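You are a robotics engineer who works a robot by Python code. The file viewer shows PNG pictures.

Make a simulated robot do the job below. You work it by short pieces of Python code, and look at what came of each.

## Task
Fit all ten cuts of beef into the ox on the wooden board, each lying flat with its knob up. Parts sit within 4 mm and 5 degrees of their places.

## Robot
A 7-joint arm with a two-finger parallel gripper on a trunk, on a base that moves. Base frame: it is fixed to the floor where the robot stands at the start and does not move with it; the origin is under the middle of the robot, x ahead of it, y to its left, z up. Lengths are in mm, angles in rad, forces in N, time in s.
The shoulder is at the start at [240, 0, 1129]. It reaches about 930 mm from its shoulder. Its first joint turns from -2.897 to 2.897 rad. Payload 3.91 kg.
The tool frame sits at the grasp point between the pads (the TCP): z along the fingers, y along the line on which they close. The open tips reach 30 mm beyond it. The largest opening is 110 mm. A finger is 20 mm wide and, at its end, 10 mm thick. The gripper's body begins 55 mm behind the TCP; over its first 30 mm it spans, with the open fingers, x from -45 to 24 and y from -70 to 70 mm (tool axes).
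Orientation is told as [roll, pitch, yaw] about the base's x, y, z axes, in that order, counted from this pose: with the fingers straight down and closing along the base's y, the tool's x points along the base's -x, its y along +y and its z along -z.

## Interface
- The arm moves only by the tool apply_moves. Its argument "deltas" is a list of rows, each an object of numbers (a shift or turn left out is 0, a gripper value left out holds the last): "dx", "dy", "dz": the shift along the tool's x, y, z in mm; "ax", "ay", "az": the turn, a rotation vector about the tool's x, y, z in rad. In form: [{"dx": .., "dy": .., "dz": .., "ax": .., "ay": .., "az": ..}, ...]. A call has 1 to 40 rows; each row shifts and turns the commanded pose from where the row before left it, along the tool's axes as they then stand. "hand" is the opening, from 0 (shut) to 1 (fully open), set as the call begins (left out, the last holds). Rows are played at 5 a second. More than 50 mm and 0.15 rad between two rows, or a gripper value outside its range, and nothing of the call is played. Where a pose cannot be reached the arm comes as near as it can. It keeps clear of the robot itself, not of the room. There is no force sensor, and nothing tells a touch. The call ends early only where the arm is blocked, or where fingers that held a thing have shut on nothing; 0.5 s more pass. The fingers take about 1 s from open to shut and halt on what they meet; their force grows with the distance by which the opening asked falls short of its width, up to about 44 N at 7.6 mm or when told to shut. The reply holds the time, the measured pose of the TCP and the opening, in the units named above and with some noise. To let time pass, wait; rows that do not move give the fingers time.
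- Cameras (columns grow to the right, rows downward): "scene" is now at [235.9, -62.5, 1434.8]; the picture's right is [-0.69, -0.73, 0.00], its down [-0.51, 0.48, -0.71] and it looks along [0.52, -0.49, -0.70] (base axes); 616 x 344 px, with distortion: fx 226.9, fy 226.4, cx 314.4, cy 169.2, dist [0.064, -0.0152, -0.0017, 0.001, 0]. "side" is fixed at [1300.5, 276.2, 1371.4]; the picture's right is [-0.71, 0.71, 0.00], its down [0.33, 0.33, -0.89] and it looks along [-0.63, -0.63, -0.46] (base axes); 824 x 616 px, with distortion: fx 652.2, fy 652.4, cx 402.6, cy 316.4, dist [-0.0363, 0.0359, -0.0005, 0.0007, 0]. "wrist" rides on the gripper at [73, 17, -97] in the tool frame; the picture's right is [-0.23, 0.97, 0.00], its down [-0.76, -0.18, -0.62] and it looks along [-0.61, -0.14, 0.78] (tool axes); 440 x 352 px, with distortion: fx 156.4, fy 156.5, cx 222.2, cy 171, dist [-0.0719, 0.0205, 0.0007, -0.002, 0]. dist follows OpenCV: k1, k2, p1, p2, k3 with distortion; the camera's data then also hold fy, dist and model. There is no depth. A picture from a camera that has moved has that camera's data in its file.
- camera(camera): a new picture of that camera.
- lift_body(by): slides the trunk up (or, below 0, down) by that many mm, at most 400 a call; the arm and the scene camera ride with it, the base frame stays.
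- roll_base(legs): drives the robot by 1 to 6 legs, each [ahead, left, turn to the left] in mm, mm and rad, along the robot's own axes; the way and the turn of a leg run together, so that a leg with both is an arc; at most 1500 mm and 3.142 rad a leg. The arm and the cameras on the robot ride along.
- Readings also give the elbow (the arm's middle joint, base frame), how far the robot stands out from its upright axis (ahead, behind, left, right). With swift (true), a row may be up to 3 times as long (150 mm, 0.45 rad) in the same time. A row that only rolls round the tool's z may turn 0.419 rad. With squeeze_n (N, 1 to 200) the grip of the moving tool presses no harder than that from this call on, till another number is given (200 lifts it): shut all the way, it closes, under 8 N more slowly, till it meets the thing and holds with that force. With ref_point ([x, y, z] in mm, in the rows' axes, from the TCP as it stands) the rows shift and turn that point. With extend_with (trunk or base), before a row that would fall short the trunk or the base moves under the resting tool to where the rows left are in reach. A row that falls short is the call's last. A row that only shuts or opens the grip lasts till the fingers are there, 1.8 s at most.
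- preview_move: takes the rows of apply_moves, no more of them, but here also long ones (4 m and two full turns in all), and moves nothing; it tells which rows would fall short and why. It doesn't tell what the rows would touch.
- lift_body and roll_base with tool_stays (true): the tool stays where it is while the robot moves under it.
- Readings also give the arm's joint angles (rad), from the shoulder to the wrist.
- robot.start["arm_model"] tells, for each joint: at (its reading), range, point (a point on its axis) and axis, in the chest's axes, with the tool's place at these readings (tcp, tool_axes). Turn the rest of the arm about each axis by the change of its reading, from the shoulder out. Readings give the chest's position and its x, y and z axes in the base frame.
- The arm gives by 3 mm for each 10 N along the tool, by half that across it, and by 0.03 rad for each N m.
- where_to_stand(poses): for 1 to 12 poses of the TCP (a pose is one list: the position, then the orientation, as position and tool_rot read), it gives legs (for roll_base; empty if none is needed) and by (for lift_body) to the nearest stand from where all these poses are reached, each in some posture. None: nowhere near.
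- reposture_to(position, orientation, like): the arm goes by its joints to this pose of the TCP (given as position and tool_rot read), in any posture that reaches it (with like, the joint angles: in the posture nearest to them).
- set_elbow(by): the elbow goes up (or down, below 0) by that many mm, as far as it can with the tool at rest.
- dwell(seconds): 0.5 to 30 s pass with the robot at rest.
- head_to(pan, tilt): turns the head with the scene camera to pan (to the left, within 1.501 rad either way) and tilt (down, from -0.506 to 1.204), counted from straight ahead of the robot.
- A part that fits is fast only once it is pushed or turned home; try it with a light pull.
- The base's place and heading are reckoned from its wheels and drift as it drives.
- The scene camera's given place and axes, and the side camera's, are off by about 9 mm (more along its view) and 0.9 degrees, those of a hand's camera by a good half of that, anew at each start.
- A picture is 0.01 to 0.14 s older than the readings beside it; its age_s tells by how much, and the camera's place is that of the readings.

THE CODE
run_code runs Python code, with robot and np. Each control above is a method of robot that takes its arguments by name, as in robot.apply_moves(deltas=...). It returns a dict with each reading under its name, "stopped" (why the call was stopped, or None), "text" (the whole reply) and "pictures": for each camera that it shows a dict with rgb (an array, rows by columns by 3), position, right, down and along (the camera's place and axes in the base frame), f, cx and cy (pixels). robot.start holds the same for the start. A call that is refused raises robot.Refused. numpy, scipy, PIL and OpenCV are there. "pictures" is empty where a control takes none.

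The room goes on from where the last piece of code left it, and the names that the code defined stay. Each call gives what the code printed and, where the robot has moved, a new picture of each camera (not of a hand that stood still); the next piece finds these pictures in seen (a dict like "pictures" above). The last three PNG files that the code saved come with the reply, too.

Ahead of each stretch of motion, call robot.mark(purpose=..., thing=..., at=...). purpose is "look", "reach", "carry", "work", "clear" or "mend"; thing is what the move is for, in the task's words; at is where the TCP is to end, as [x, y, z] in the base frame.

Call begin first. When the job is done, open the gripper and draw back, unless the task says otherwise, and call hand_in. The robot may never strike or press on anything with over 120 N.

Request:
begin()

```text
The code runs in /workdir/runs/start0.
clock: 0.0
position: [648.4, 83.1, 1067.3]
tool_rot: [0.001, 0.001, 0.0]
width: 109.8
joint angles: [-1.262, 1.836, 1.34, 2.026, 1.23, 1.653, 2.332]
elbow: [378.9, 318.9, 1231.2]
trunk travel left (down, up): [-644.0, 38.0]
robot x, y, heading: [-1.6, -5.0, 0.003]
stands out: [700.0, 340.0, 392.0, 340.0]
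chest position: [140.6, -0.8, 1130.5]
chest axes: [[1.0, 0.0, 0.0], [0.0, 1.0, 0.0], [0.0, 0.0, 1.0]]
head pan, tilt: [-0.759, 0.777]
at 0 s; pictures: scene, wrist, side
```

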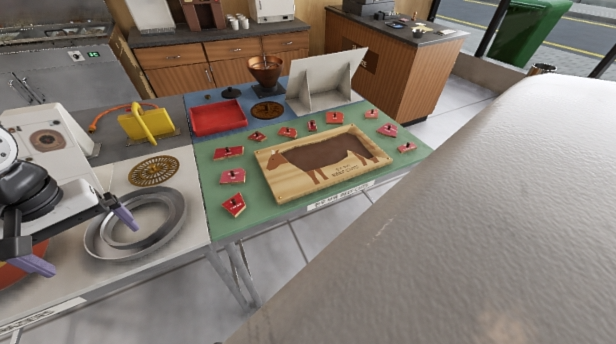

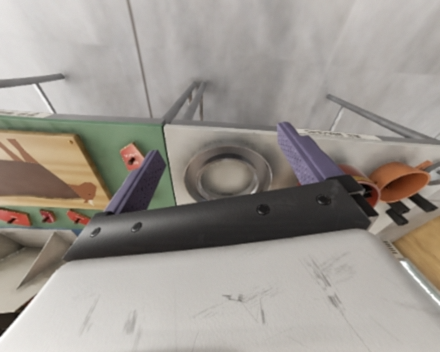

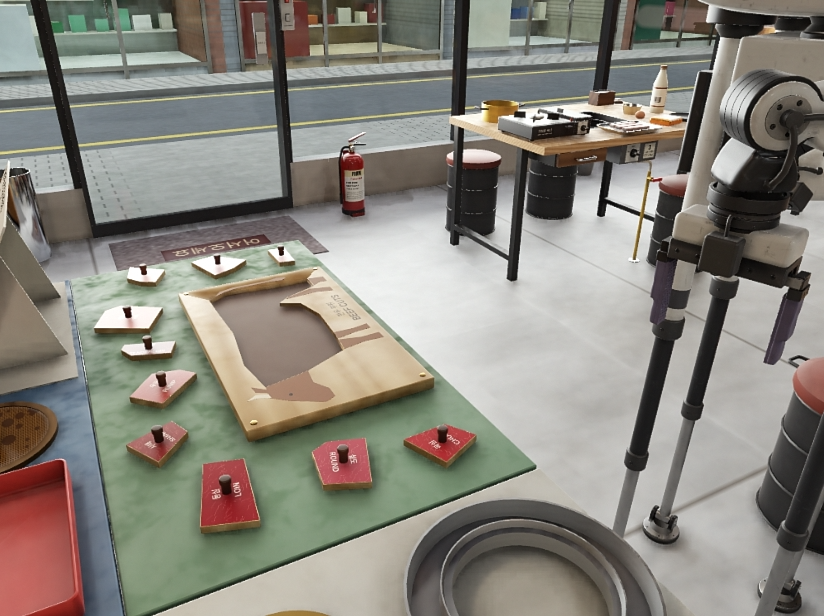

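```python
import numpy as np, cv2
from PIL import Image
print(robot.start.keys())
for k,v in robot.start.items():
    if k not in('pictures',): print(k, v)
for c,p in robot.start['pictures'].items():
    print(c,{k:(v if k!='rgb' else v.shape) for k,v in p.items()})
def save(name,im,s=1,box=None):
    if box is not None:
        x0,y0,x1,y1=box; im=im[y0:y1,x0:x1]
    if s!=1: im=cv2.resize(im,None,fx=s,fy=s,interpolation=cv2.INTER_CUBIC)
    Image.fromarray(im).save(name)
P0=robot.start['pictures']
save('a.png',P0['side']['rgb'],2.5,(50,220,550,616))
save('b.png',P0['scene']['rgb'],5,(180,80,450,250))
```

```text
dict_keys(['stopped', 'text', 'clock', 'position', 'tool_rot', 'width', 'joint angles', 'elbow', 'trunk travel left (down, up)', 'robot x, y, heading', 'stands out', 'chest position', 'chest axes', 'head pan, tilt', 'pictures', 'arm_model'])
stopped None
text clock: 0.0
position: [648.4, 83.1, 1067.3]
tool_rot: [0.001, 0.001, 0.0]
width: 109.8
joint angles: [-1.262, 1.836, 1.34, 2.026, 1.23, 1.653, 2.332]
elbow: [378.9, 318.9, 1231.2]
trunk travel left (down, up): [-644.0, 38.0]
robot x, y, heading: [-1.6, -5.0, 0.003]
stands out: [700.0, 340.0, 392.0, 340.0]
chest position: [140.6, -0.8, 1130.5]
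chest axes: [[1.0, 0.0, 0.0], [0.0, 1.0, 0.0], [0.0, 0.0, 1.0]]
head pan, tilt: [-0.759, 0.777]
clock 0.0
position [648.4, 83.1, 1067.3]
tool_rot [0.001, 0.001, 0.0]
width 109.8
joint angles [-1.262, 1.836, 1.34, 2.026, 1.23, 1.653, 2.332]
elbow [378.9, 318.9, 1231.2]
trunk travel left (down, up) [-644.0, 38.0]
robot x, y, heading [-1.6, -5.0, 0.003]
stands out [700.0, 340.0, 392.0, 340.0]
chest position [140.6, -0.8, 1130.5]
chest axes [[1.0, 0.0, 0.0], [0.0, 1.0, 0.0], [0.0, 0.0, 1.0]]
head pan, tilt [-0.759, 0.777]
arm_model {'at': [-1.26257, 1.83661, 1.34006, 2.02668, 1.23011, 1.65335, 2.33228], 'range': [[-2.86234, 2.86234], [-1.15192, 2.16421], [-2.56563, 2.56563], [0.03491, 2.56563], [-2.86234, 2.86234], [-2.00713, 2.00713], [-3.00197, 3.00197]], 'point': [[100.0, 0.0, 100.0], [100.0, 0.0, 0.0], [131.6, 99.3, 28.4], [237.5, 318.5, 102.3], [340.1, 259.1, 123.6], [508.4, 82.5, 143.8], [508.4, 82.5, 73.8]], 'axis': [[0.0, 0.0, -1.0], [0.9529, -0.3034, 0.0], [0.2928, 0.9194, 0.2626], [0.2955, 0.1742, -0.9393], [0.6877, -0.7213, 0.0825], [0.7238, 0.69, 0.0], [0.0, -0.0001, -1.0]], 'slides': [False, False, False, False, False, False, False], 'tcp': [508.4, 82.5, -61.2], 'tool_axes': [[-1.0, 0.0, 0.0], [0.0, 1.0, -0.0001], [0.0, -0.0001, -1.0]]}
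scene {'position': array([ 235.9,  -62.5, 1434.8]), 'right': array([-0.6881, -0.7256,  0.    ]), 'down': array([-0.5087,  0.4824, -0.7131]), 'along': array([ 0.5174, -0.4907, -0.7011]), 'f': 226.9, 'cx': 314.4, 'cy': 169.2, 'fy': 226.4, 'dist': array([ 0.064 , -0.0152, -0.0017,  0.001 ,  0.    ]), 'model': 'radial', 'age_s': 0.031, 'rgb': (344, 616, 3)}
wrist {'position': array([ 574.6,   99.2, 1165.1]), 'right': array([ 0.2284,  0.9735, -0.0011]), 'down': array([ 0.7611, -0.1778,  0.6237]), 'along': array([ 0.6071, -0.1433, -0.7816]), 'f': 156.4, 'cx': 222.2, 'cy': 171.0, 'fy': 156.5, 'dist': array([-0.0719,  0.0205,  0.0007, -0.002 ,  0.    ]), 'model': 'radial', 'age_s': 0.044, 'rgb': (352, 440, 3)}
side {'position': array([1300.5,  276.2, 1371.4]), 'right': array([-0.7073,  0.7069,  0.    ]), 'down': array([ 0.3251,  0.3253, -0.888 ]), 'along': array([-0.6277, -0.6281, -0.4599]), 'f': 652.2, 'cx': 402.6, 'cy': 316.4, 'fy': 652.4, 'dist': array([-0.0363,  0.0359, -0.0005,  0.0007,  0.    ]), 'model': 'radial', 'age_s': 0.022, 'rgb': (616, 824, 3)}
at 0 s; pictures: a.png, b.png
```

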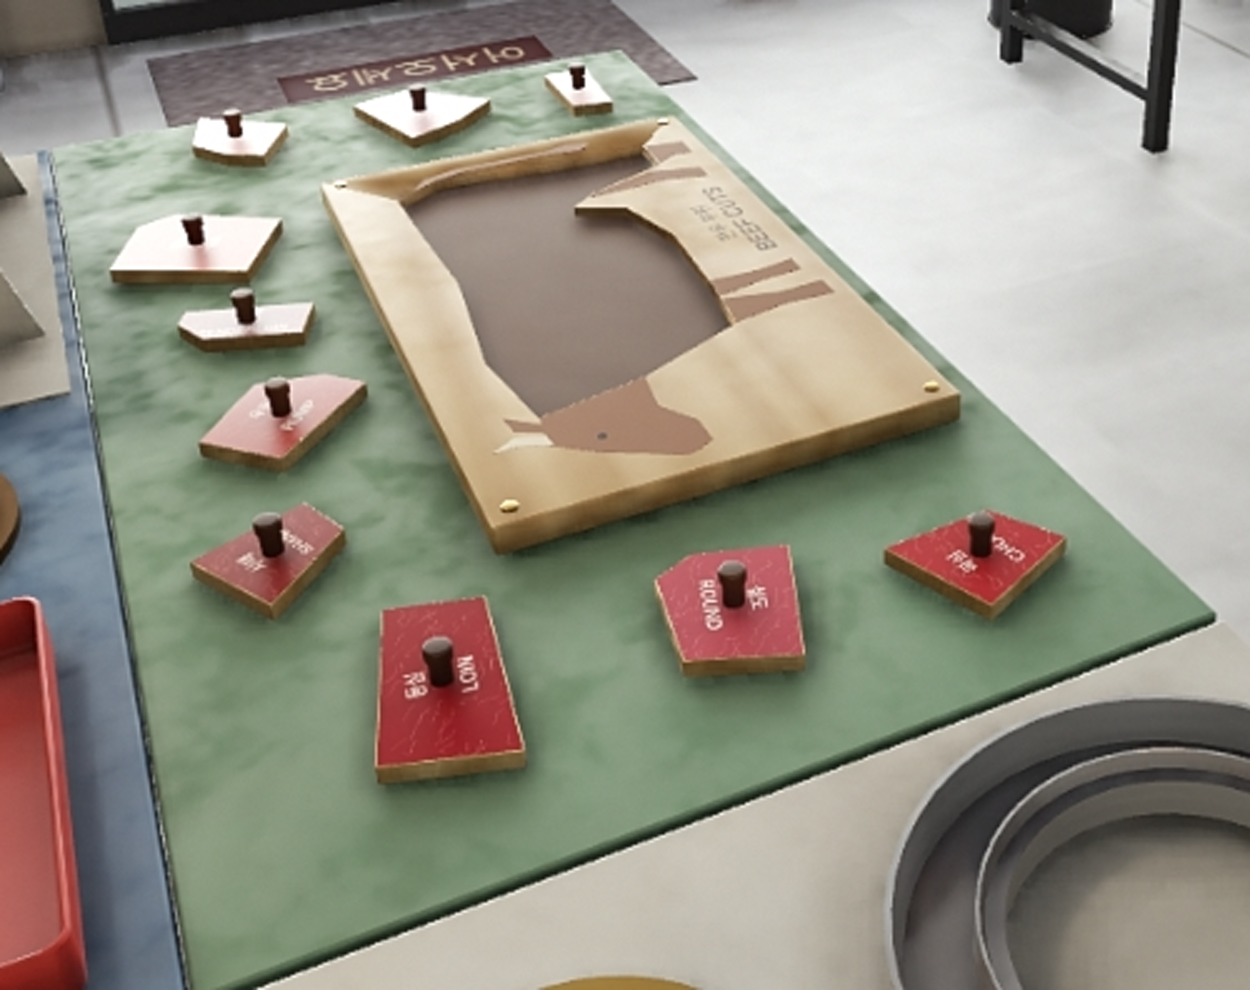

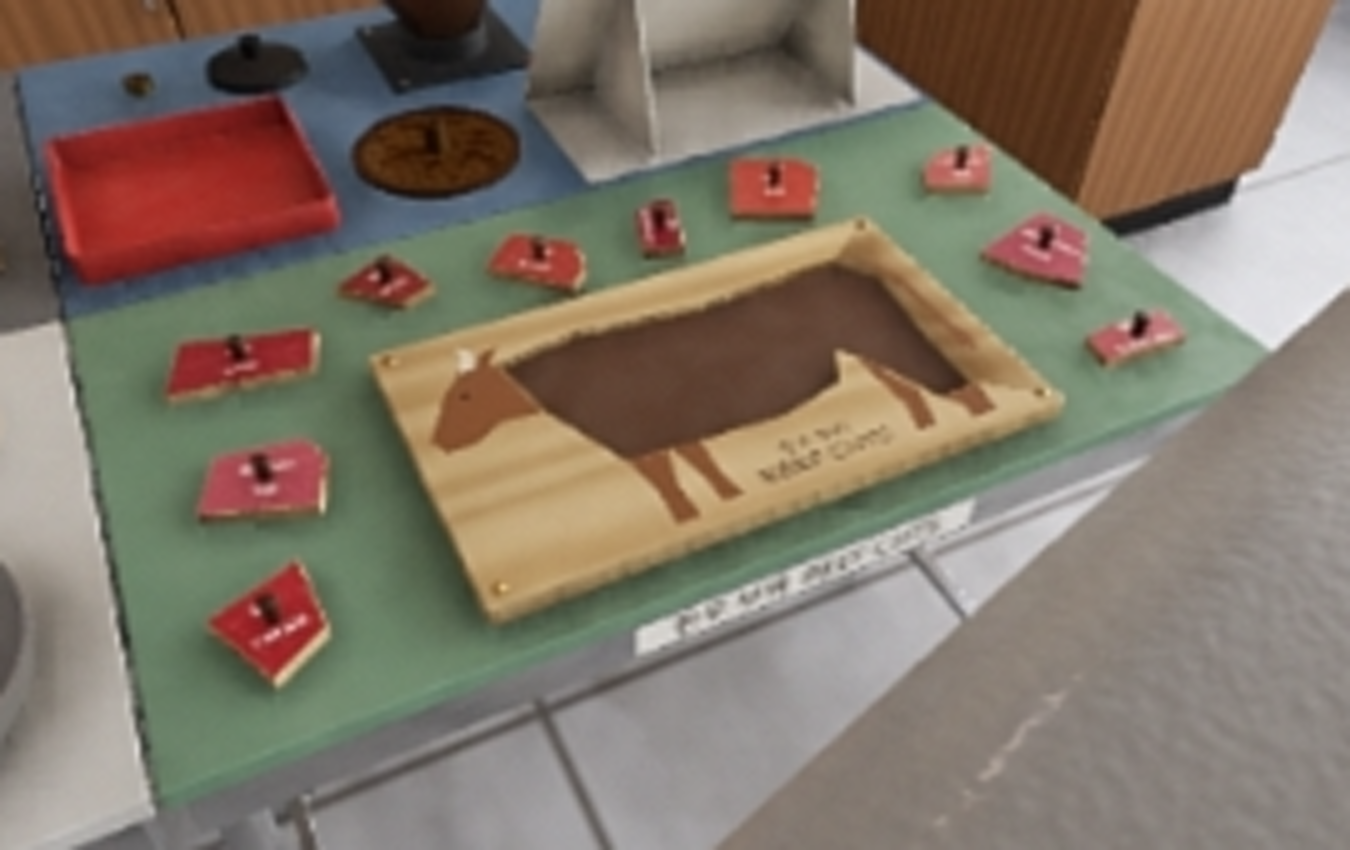

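```python
from scipy.spatial.transform import Rotation as Rot
from scipy.optimize import least_squares
def camR(p): 
    R=np.array([p['right'],p['down'],p['along']],float)
    u,s,vt=np.linalg.svd(R); return u@vt
def camK(p): return np.array([[p['f'],0,p['cx']],[0,p.get('fy',p['f']),p['cy']],[0,0,1.]])
def proj(p,X):
    X=np.asarray(X,float); sh=X.shape[:-1]
    c=(X.reshape(-1,3)-p['position'])@camR(p).T
    x=c[:,0]/c[:,2]; y=c[:,1]/c[:,2]; r2=x*x+y*y
    k1,k2,p1,p2,k3=p['dist']
    d=1+k1*r2+k2*r2**2+k3*r2**3
    xd=x*d+2*p1*x*y+p2*(r2+2*x*x); yd=y*d+p1*(r2+2*y*y)+2*p2*x*y
    uv=np.stack([p['f']*xd+p['cx'],p['fy']*yd+p['cy']],-1)
    uv[(c[:,2]<=0)|(r2>5)]=-1e4
    return uv.reshape(sh+(2,))
def ray(p,uv):
    uv=np.asarray(uv,float).reshape(-1,1,2)
    n=cv2.undistortPointsIter(uv,camK(p),np.array(p['dist'],float),None,None,(3,100,1e-9)).reshape(-1,2)
    d=np.c_[n,np.ones(len(n))]@camR(p)
    return d/np.linalg.norm(d,axis=1)[:,None]
def onz(p,uv,z):
    d=ray(p,uv); t=(z-p['position'][2])/d[:,2]
    return p['position']+d*t[:,None]
def tri(obs):
    A=np.zeros((3,3));b=np.zeros(3)
    for p,uv in obs:
        d=ray(p,uv)[0]; M=np.eye(3)-np.outer(d,d); A+=M;b+=M@p['position']
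    X=np.linalg.solve(A,b)
    return X,[np.round(proj(p,X)-uv,1) for p,uv in obs]
def ortho(p,z,xr,yr,s=2,img=None):
    # picture: right = -y, up = +x
    xs=np.arange(xr[1],xr[0],-1/s); ys=np.arange(yr[1],yr[0],-1/s)
    Y,X=np.meshgrid(ys,xs)
    uv=proj(p,np.stack([X,Y,np.full_like(X,z)],-1)).astype(np.float32)
    return cv2.remap(p['rgb'] if img is None else img,uv[...,0],uv[...,1],cv2.INTER_CUBIC)
sd=lambda x,y:np.array([50+(x+.5)/2.5-.5,220+(y+.5)/2.5-.5]); sc=lambda x,y:np.array([180+(x+.5)/5-.5,80+(y+.5)/5-.5])
pairs={'screw FL':((509,506),(390,360)),'screw NL':((931,386),(499,588)),'screw FR':((341,185),(861,225)),'screw NR':((663,122),(1040,392)),
'mat NL':((1216,615),(160,805)),'knob chuck':((982,519),(264,597)),'knob loin':((437,648),(234,340)),'knob round':((732,570),(258,458)),'mat NR':((620,50),(1275,352))}
for k,(a,b) in pairs.items():
    print(k,*tri([(P0['side'],sd(*a)),(P0['scene'],sc(*b))]))
```

```text
screw FL [ 926.42848838 -391.94749456  823.07944516] [array([0.4, 0.4]), array([ 0.1, -0.2])]
screw NL [ 670.32695162 -310.49961172  823.96153054] [array([0.4, 0.3]), array([ 0.1, -0.2])]
screw FR [ 787.66074601 -833.6216228   823.96861317] [array([0.9, 1.4]), array([ 0.2, -0.7])]
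screw NR [ 532.93037516 -751.30690189  824.8068731 ] [array([1. , 1.4]), array([ 0.3, -0.9])]
mat NL [696.72490349 -75.35142616 797.50811247] [array([1. , 0.5]), array([ 0.3, -0.4])]
knob chuck [ 761.23681615 -188.06788728  836.27240741] [array([-0.3, -0.2]), array([-0.1,  0.1])]
knob loin [1023.11665592 -306.74524483  833.91562042] [array([0.2, 0.2]), array([ 0. , -0.1])]
knob round [ 883.31422941 -250.93591436  834.80542977] [array([0., 0.]), array([ 0., -0.])]
mat NR [ 432.82258531 -948.30595552  811.29360887] [array([0.5, 0.8]), array([ 0.2, -0.5])]
at 0 s; pictures: none, as the robot has not moved
```

```python
def avgcam(c,n=8):
    ps=[robot.camera(camera=c)['pictures'][c] for i in range(n)]
    p=dict(ps[0]); p['rgbf']=np.mean([q['rgb'].astype(np.float32) for q in ps],0); p['rgb']=np.clip(p['rgbf']+.5,0,255).astype(np.uint8)
    for k in('position','right','down','along'): p[k]=np.mean([q[k] for q in ps],0)
    p['spread']=np.std([q['position'] for q in ps],0)
    return p
import time
t=time.time()
r=robot.camera(camera='side'); print(r['text'])
S0=avgcam('side');H0=avgcam('scene');W0=avgcam('wrist')
print(time.time()-t,H0['spread'],W0['spread'])
r=robot.camera(camera='side'); print(r['text'])
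save('a.png',ortho(S0,812,(350,1250),(-1150,50),1.1))
save('b.png',ortho(H0,812,(350,1250),(-1150,50),1.1))
save('c.png',S0['rgb'],1.7)
```

```text
taken
14.750267744064331 [2.84217094e-14 0.00000000e+00 2.27373675e-13] [0.00000000e+00 1.42108547e-14 2.27373675e-13]
taken
at 0 s; pictures: a.png, b.png, c.png
```

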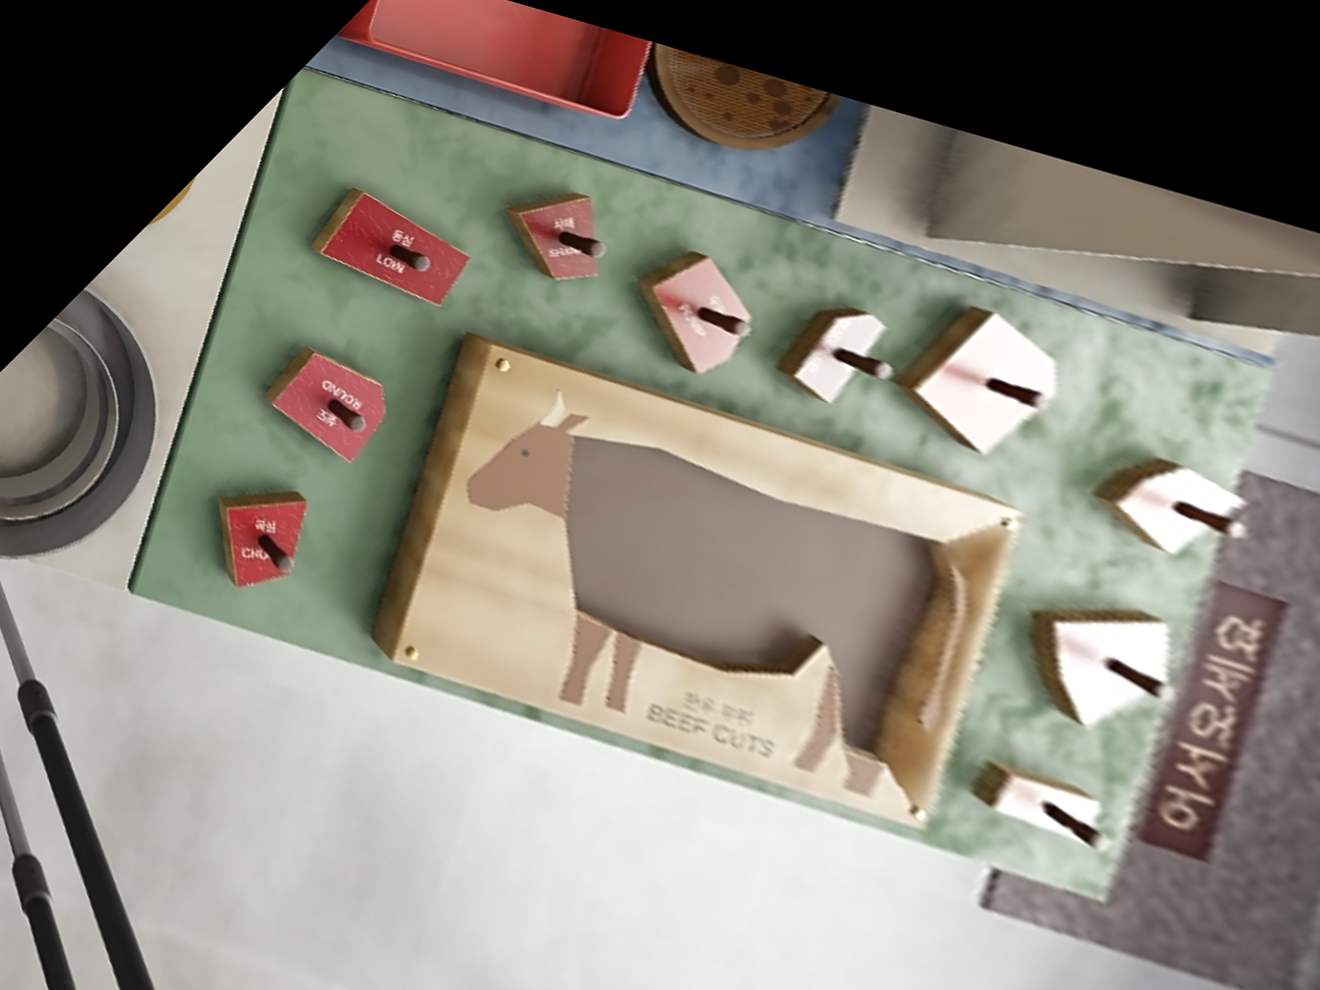

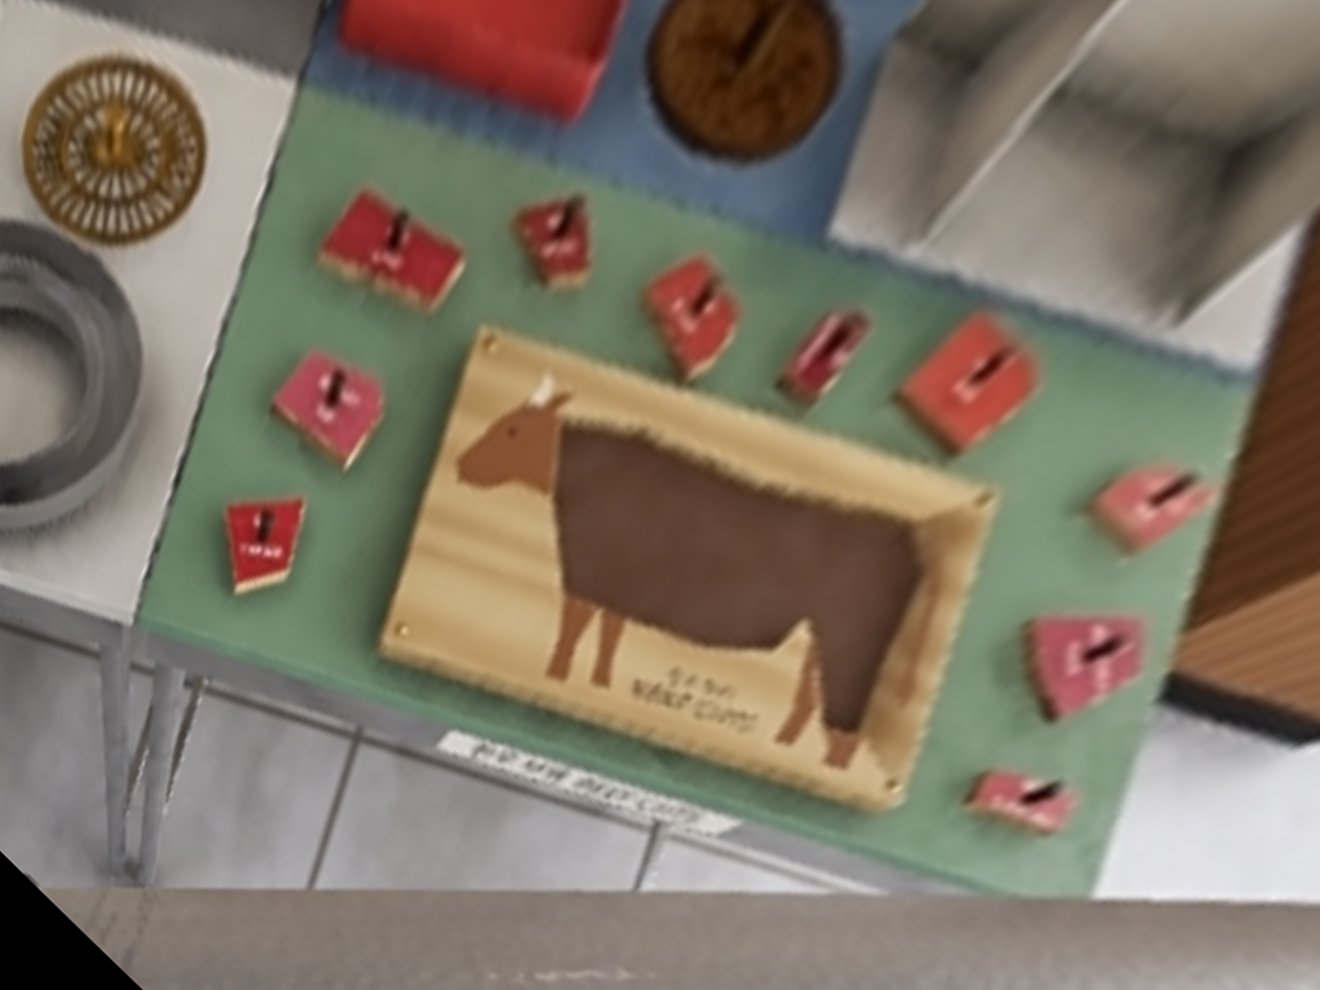

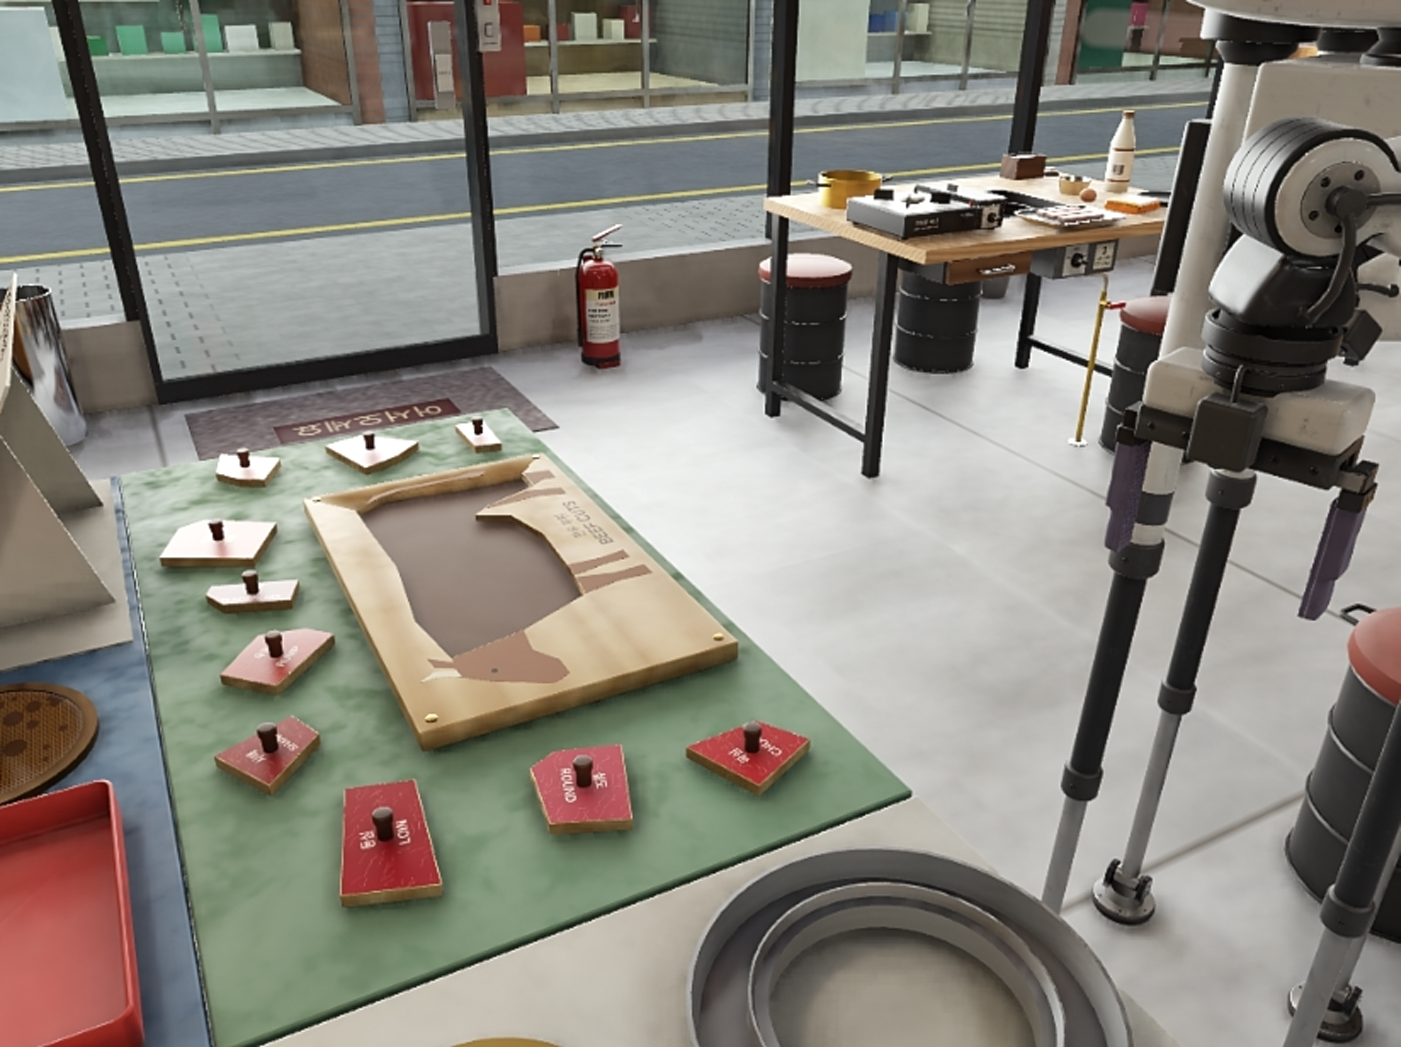

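```python
for n,uv in {'foot1':(661,532),'foot2':(778,606),'drum left bottom':(758,500),'drum b2':(790,545),'drum b3':(823,553),'tleg':(513,279),'gas':(634,260),'white':(622,540)}.items():
    print(n,onz(S0,uv,0).round())
AM=robot.start['arm_model']
def fk(q):
    R=np.eye(3);t=np.zeros(3);pts=[]
    for i in range(7):
        a=np.array(AM['axis'][i]);a/=np.linalg.norm(a);p=np.array(AM['point'][i])
        pts.append(R@p+t)
        Ri=Rot.from_rotvec(a*(q[i]-AM['at'][i])).as_matrix()
        t=R@(p-Ri@p)+t;R=R@Ri
    return R@np.array(AM['tcp'])+t,R@np.array(AM['tool_axes']).T,pts
print(fk(robot.start['joint angles']))
poses=[[761,-188,850,0,0,0],[1023,-307,850,0,0,0],[1033,-456,850,0,0,0],[903,-841,850,0,0,0],[787,-1010,850,0,0,0],[524,-892,850,0,0,0],[620,-720,850,0,0,0],[740,-520,850,0,0,0]]
print(robot.where_to_stand(poses=poses)['text'])
save('a.png',S0['rgb'],3,(560,200,824,616))
save('b.png',W0['rgb'],2.5)
save('c.png',H0['rgb'],2)
```

```text
foot1 [[-154. -156.    0.]]
foot2 [[-126.  161.    0.]]
drum left bottom [[-479.   -8.    0.]]
drum b2 [[-358.  117.   -0.]]
drum b3 [[-391.  189.    0.]]
tleg [[-1269. -1491.     0.]]
gas [[-1950. -1173.     0.]]
white [[ -50. -219.    0.]]
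(array([508.64367337,  82.29684748, -61.22296183]), array([[-9.99999936e-01, -3.23961088e-04,  1.50339112e-04],
       [-3.24145566e-04,  9.99999198e-01, -1.22869080e-03],
       [-1.49940942e-04, -1.22873946e-03, -9.99999239e-01]]), [array([100.,   0., 100.]), array([100.,   0.,   0.]), array([131.6618553 ,  99.29845786,  28.33642859]), array([237.69984662, 318.48059426, 102.09139779]), array([340.30325009, 259.1030898 , 123.43767522]), array([508.61285853,  82.52822911, 143.77690528]), array([508.62338196,  82.44922075,  73.77695065])])
legs: [[225.0, -450.0, 0.0]]
by: 0.0
at 0 s; pictures: scene, wrist, side, a.png, b.png, c.png
```

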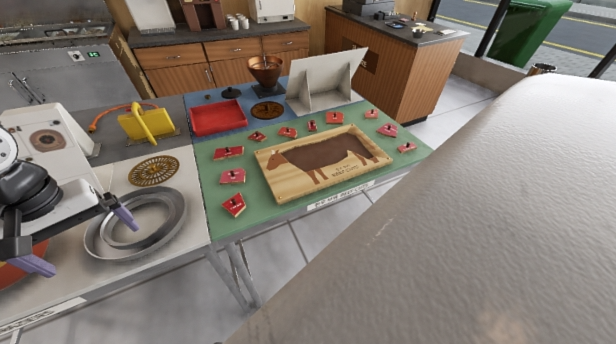

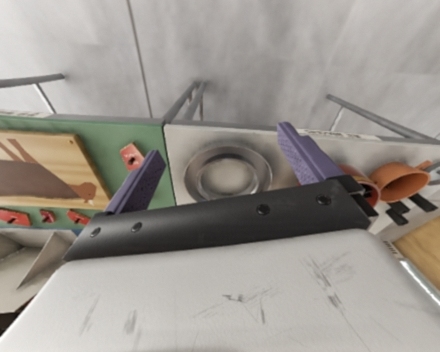

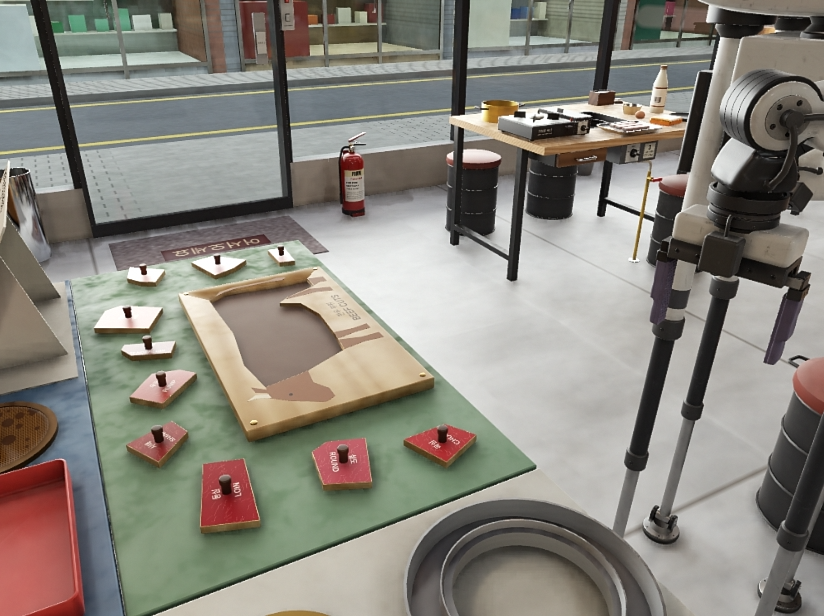

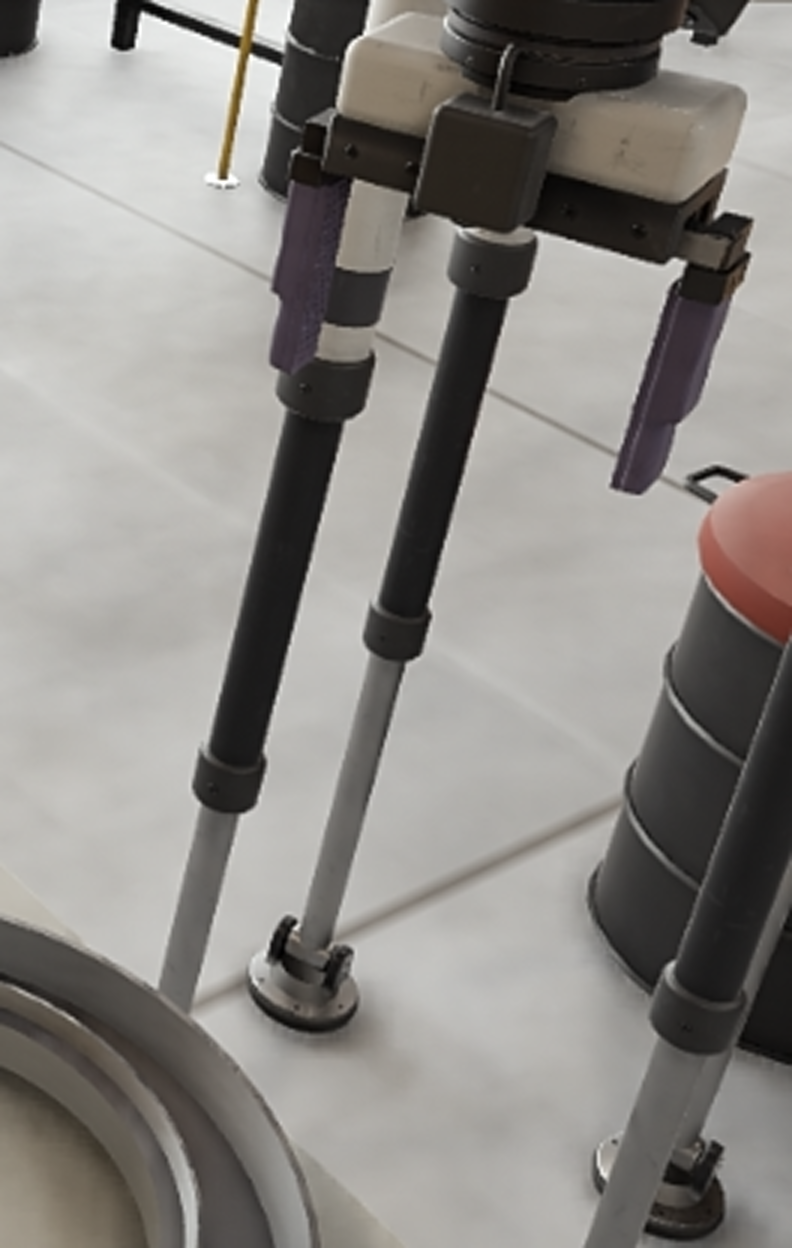

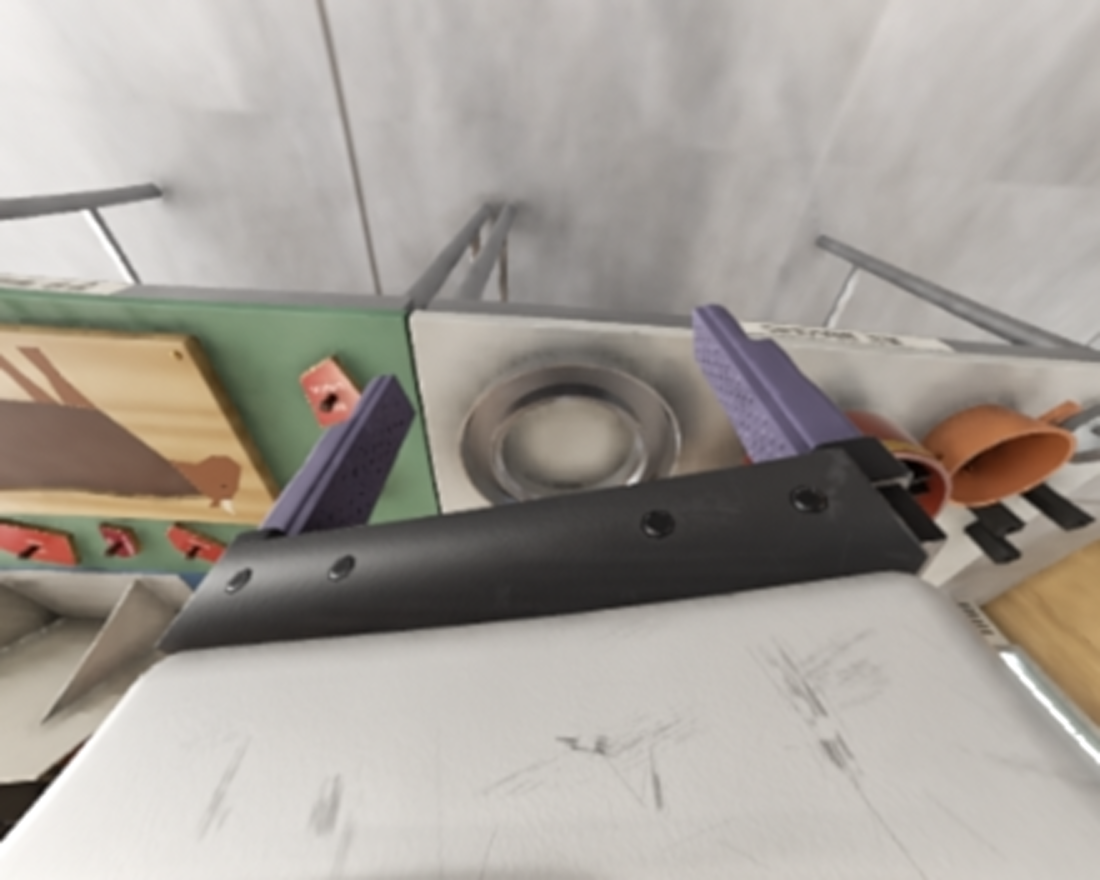

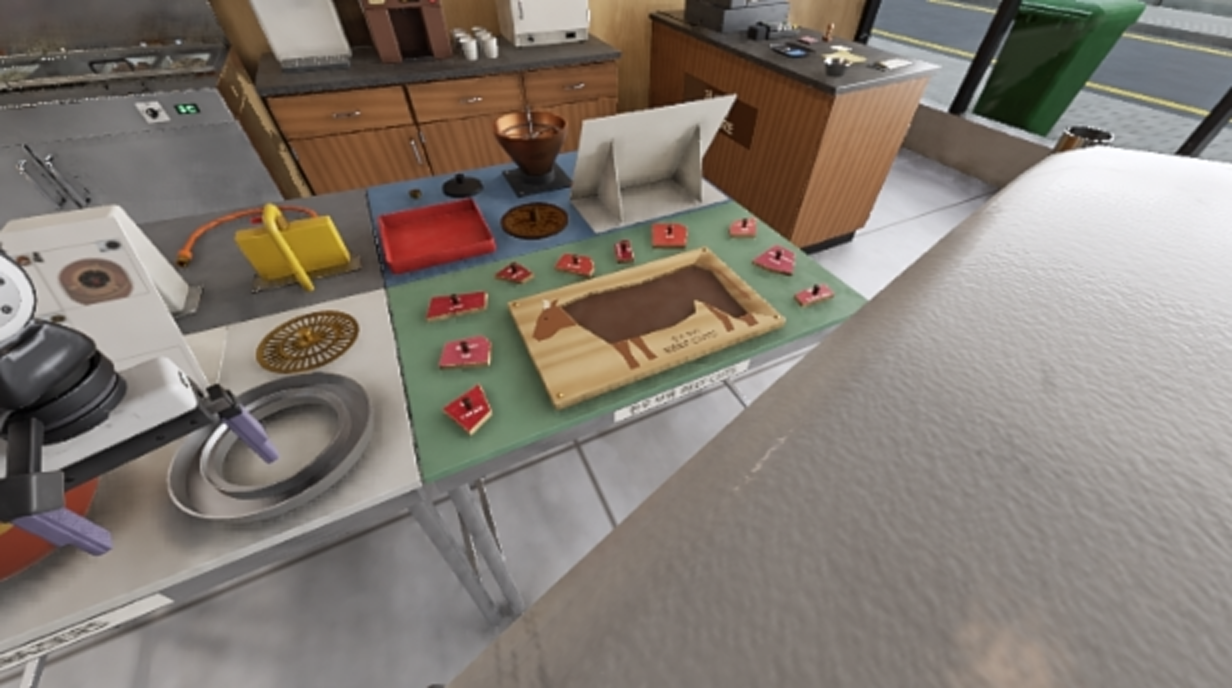

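```python
robot.mark(purpose='reach',thing='cuts of beef at the wooden board',at=[822,-525,1067])
r=robot.roll_base(legs=[[237,-385,-0.298]]); print(r['text'])
r=robot.head_to(pan=0.0,tilt=0.9); print(r['text'])
```

```text
clock: 3.8
position: [820.0, -527.7, 1066.9]
tool_rot: [0.0, 0.001, -0.303]
width: 109.8
joint angles: [-1.262, 1.836, 1.34, 2.026, 1.23, 1.653, 2.332]
elbow: [634.8, -223.0, 1229.5]
trunk travel left (down, up): [-644.0, 38.0]
robot x, y, heading: [178.7, -409.7, -0.305]
stands out: [700.0, 340.0, 391.0, 340.0]
chest position: [311.1, -454.3, 1128.7]
chest axes: [[0.9546, -0.2977, -0.0001], [0.2977, 0.9546, 0.0003], [0.0, -0.0003, 1.0]]
head pan, tilt: [-0.759, 0.777]
clock: 5.3
position: [820.1, -527.7, 1066.9]
tool_rot: [0.0, 0.001, -0.303]
width: 109.8
joint angles: [-1.262, 1.836, 1.34, 2.026, 1.23, 1.653, 2.332]
elbow: [629.3, -220.0, 1230.5]
trunk travel left (down, up): [-644.0, 38.0]
robot x, y, heading: [178.8, -409.9, -0.305]
stands out: [700.0, 340.0, 392.0, 340.0]
chest position: [311.1, -454.3, 1128.8]
chest axes: [[0.9546, -0.2977, 0.0], [0.2977, 0.9546, 0.0], [0.0, 0.0, 1.0]]
head pan, tilt: [0.0, 0.901]
at 5 s; pictures: scene, wrist, side
```

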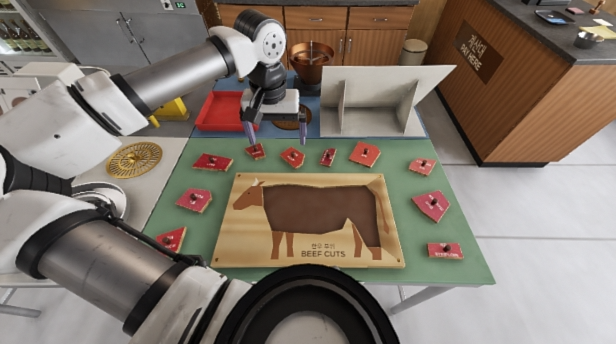

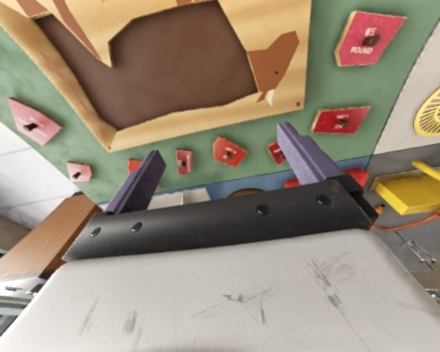

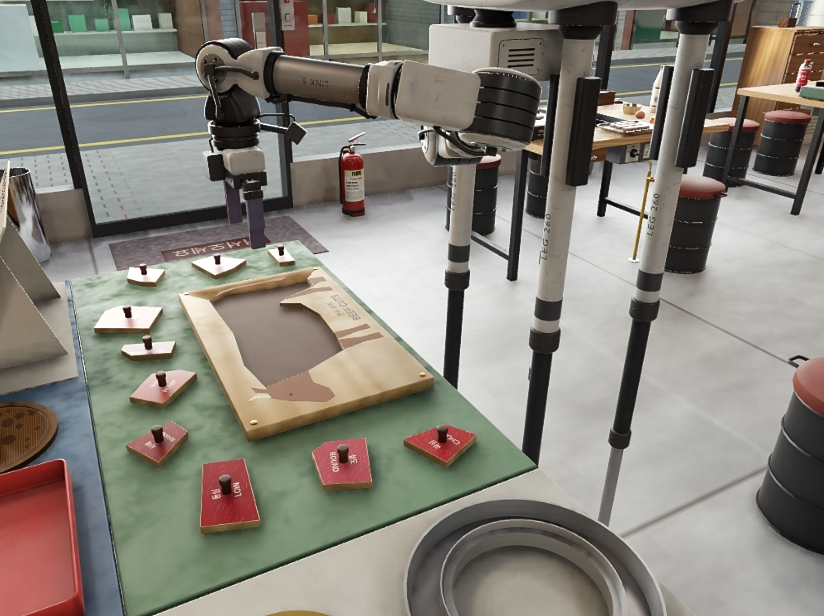

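```python
last=r
S1=avgcam('side');H1=avgcam('scene',12);W1=avgcam('wrist',12)
print(robot.camera(camera='wrist').keys())
# table frame: u right, v ahead, z up
TH=-0.302; O=np.array([729.,-572,0])
RT=np.array([[np.sin(TH),-np.cos(TH),0],[np.cos(TH),np.sin(TH),0],[0,0,1]])  # rows: u,v,z in base
toT=lambda X:(np.asarray(X,float)-O)@RT.T
toB=lambda U:np.asarray(U,float)@RT+O
def camT(p):
    q=dict(p); q['position']=toT(p['position'])
    for k in('right','down','along'): q[k]=RT@np.array(p[k])
    return q
def orthoT(p,z,ur,vr,s=2,img=None):
    us=ur[0]+(np.arange(int((ur[1]-ur[0])*s))+.5)/s; vs=vr[1]-(np.arange(int((vr[1]-vr[0])*s))+.5)/s
    U,V=np.meshgrid(us,vs)
    uv=proj(p,np.stack([U,V,np.full_like(U,z)],-1)).astype(np.float32)
    return cv2.remap(p['rgb'] if img is None else img,uv[...,0],uv[...,1],cv2.INTER_CUBIC)
s1,h1,w1,h0,w0=[camT(p) for p in(S1,H1,W1,H0,W0)]
for n,p in(('a',s1),('b',h1),('c',w1)): save(n+'.png',orthoT(p,812,(-480,480),(-200,340),1.6))
print(H1['position'],W1['position'])
```

```text
dict_keys(['stopped', 'text', 'taken', 'pictures'])
[ 418.8 -487.9 1424. ] [ 755.2 -490.5 1164.4]
at 5 s; pictures: a.png, b.png, c.png
```

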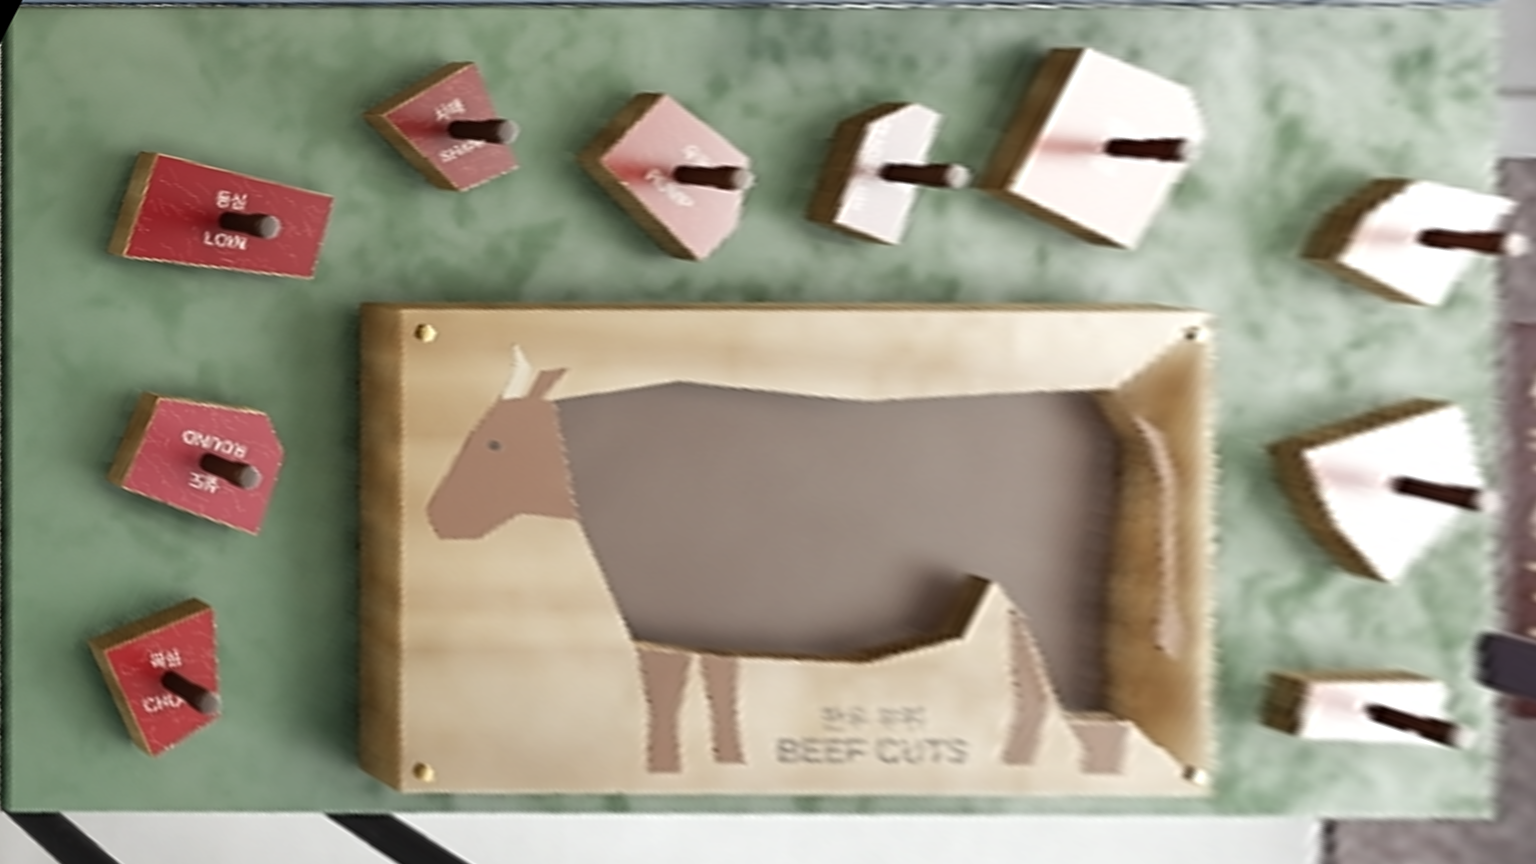

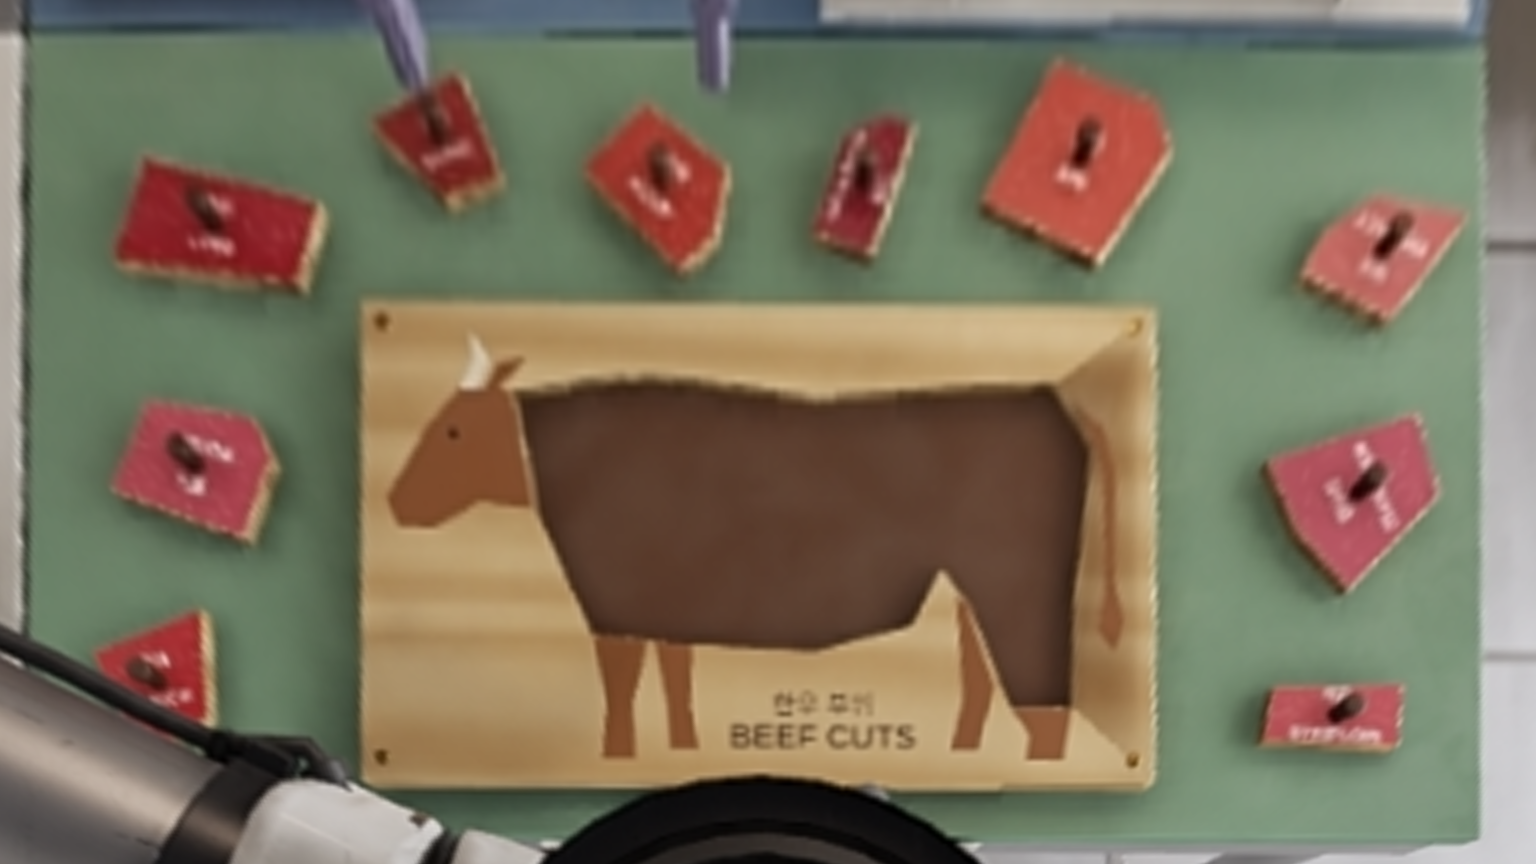

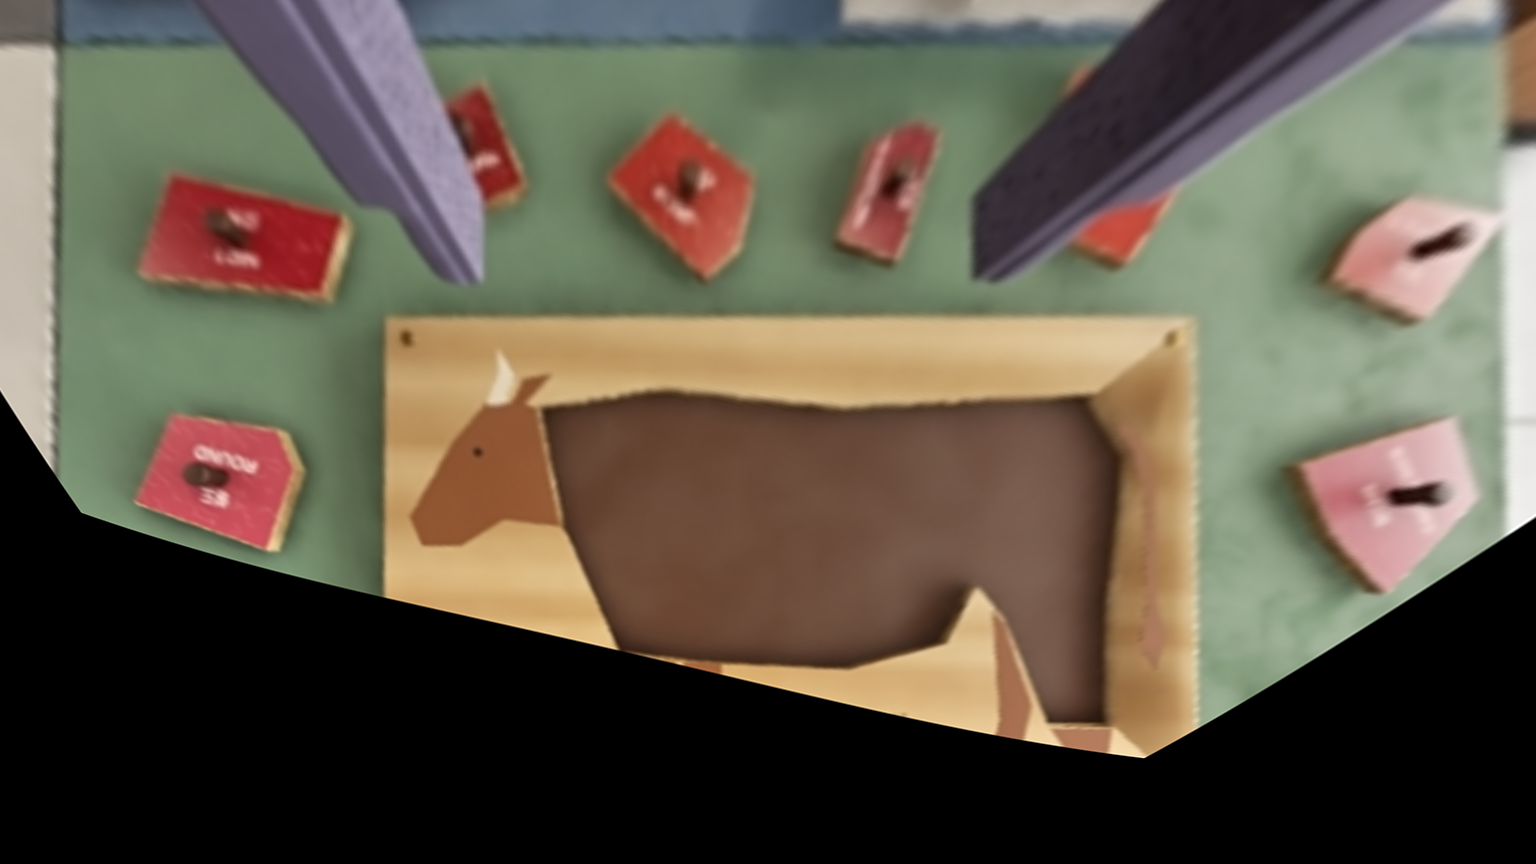

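```python
save('a.png',S1['rgb'],8,(185,420,385,545))
save('b.png',S1['rgb'],6,(170,255,440,450))
save('c.png',W1['rgb'],3.5,(0,0,440,240))
```

```text
at 5 s; pictures: a.png, b.png, c.png
```

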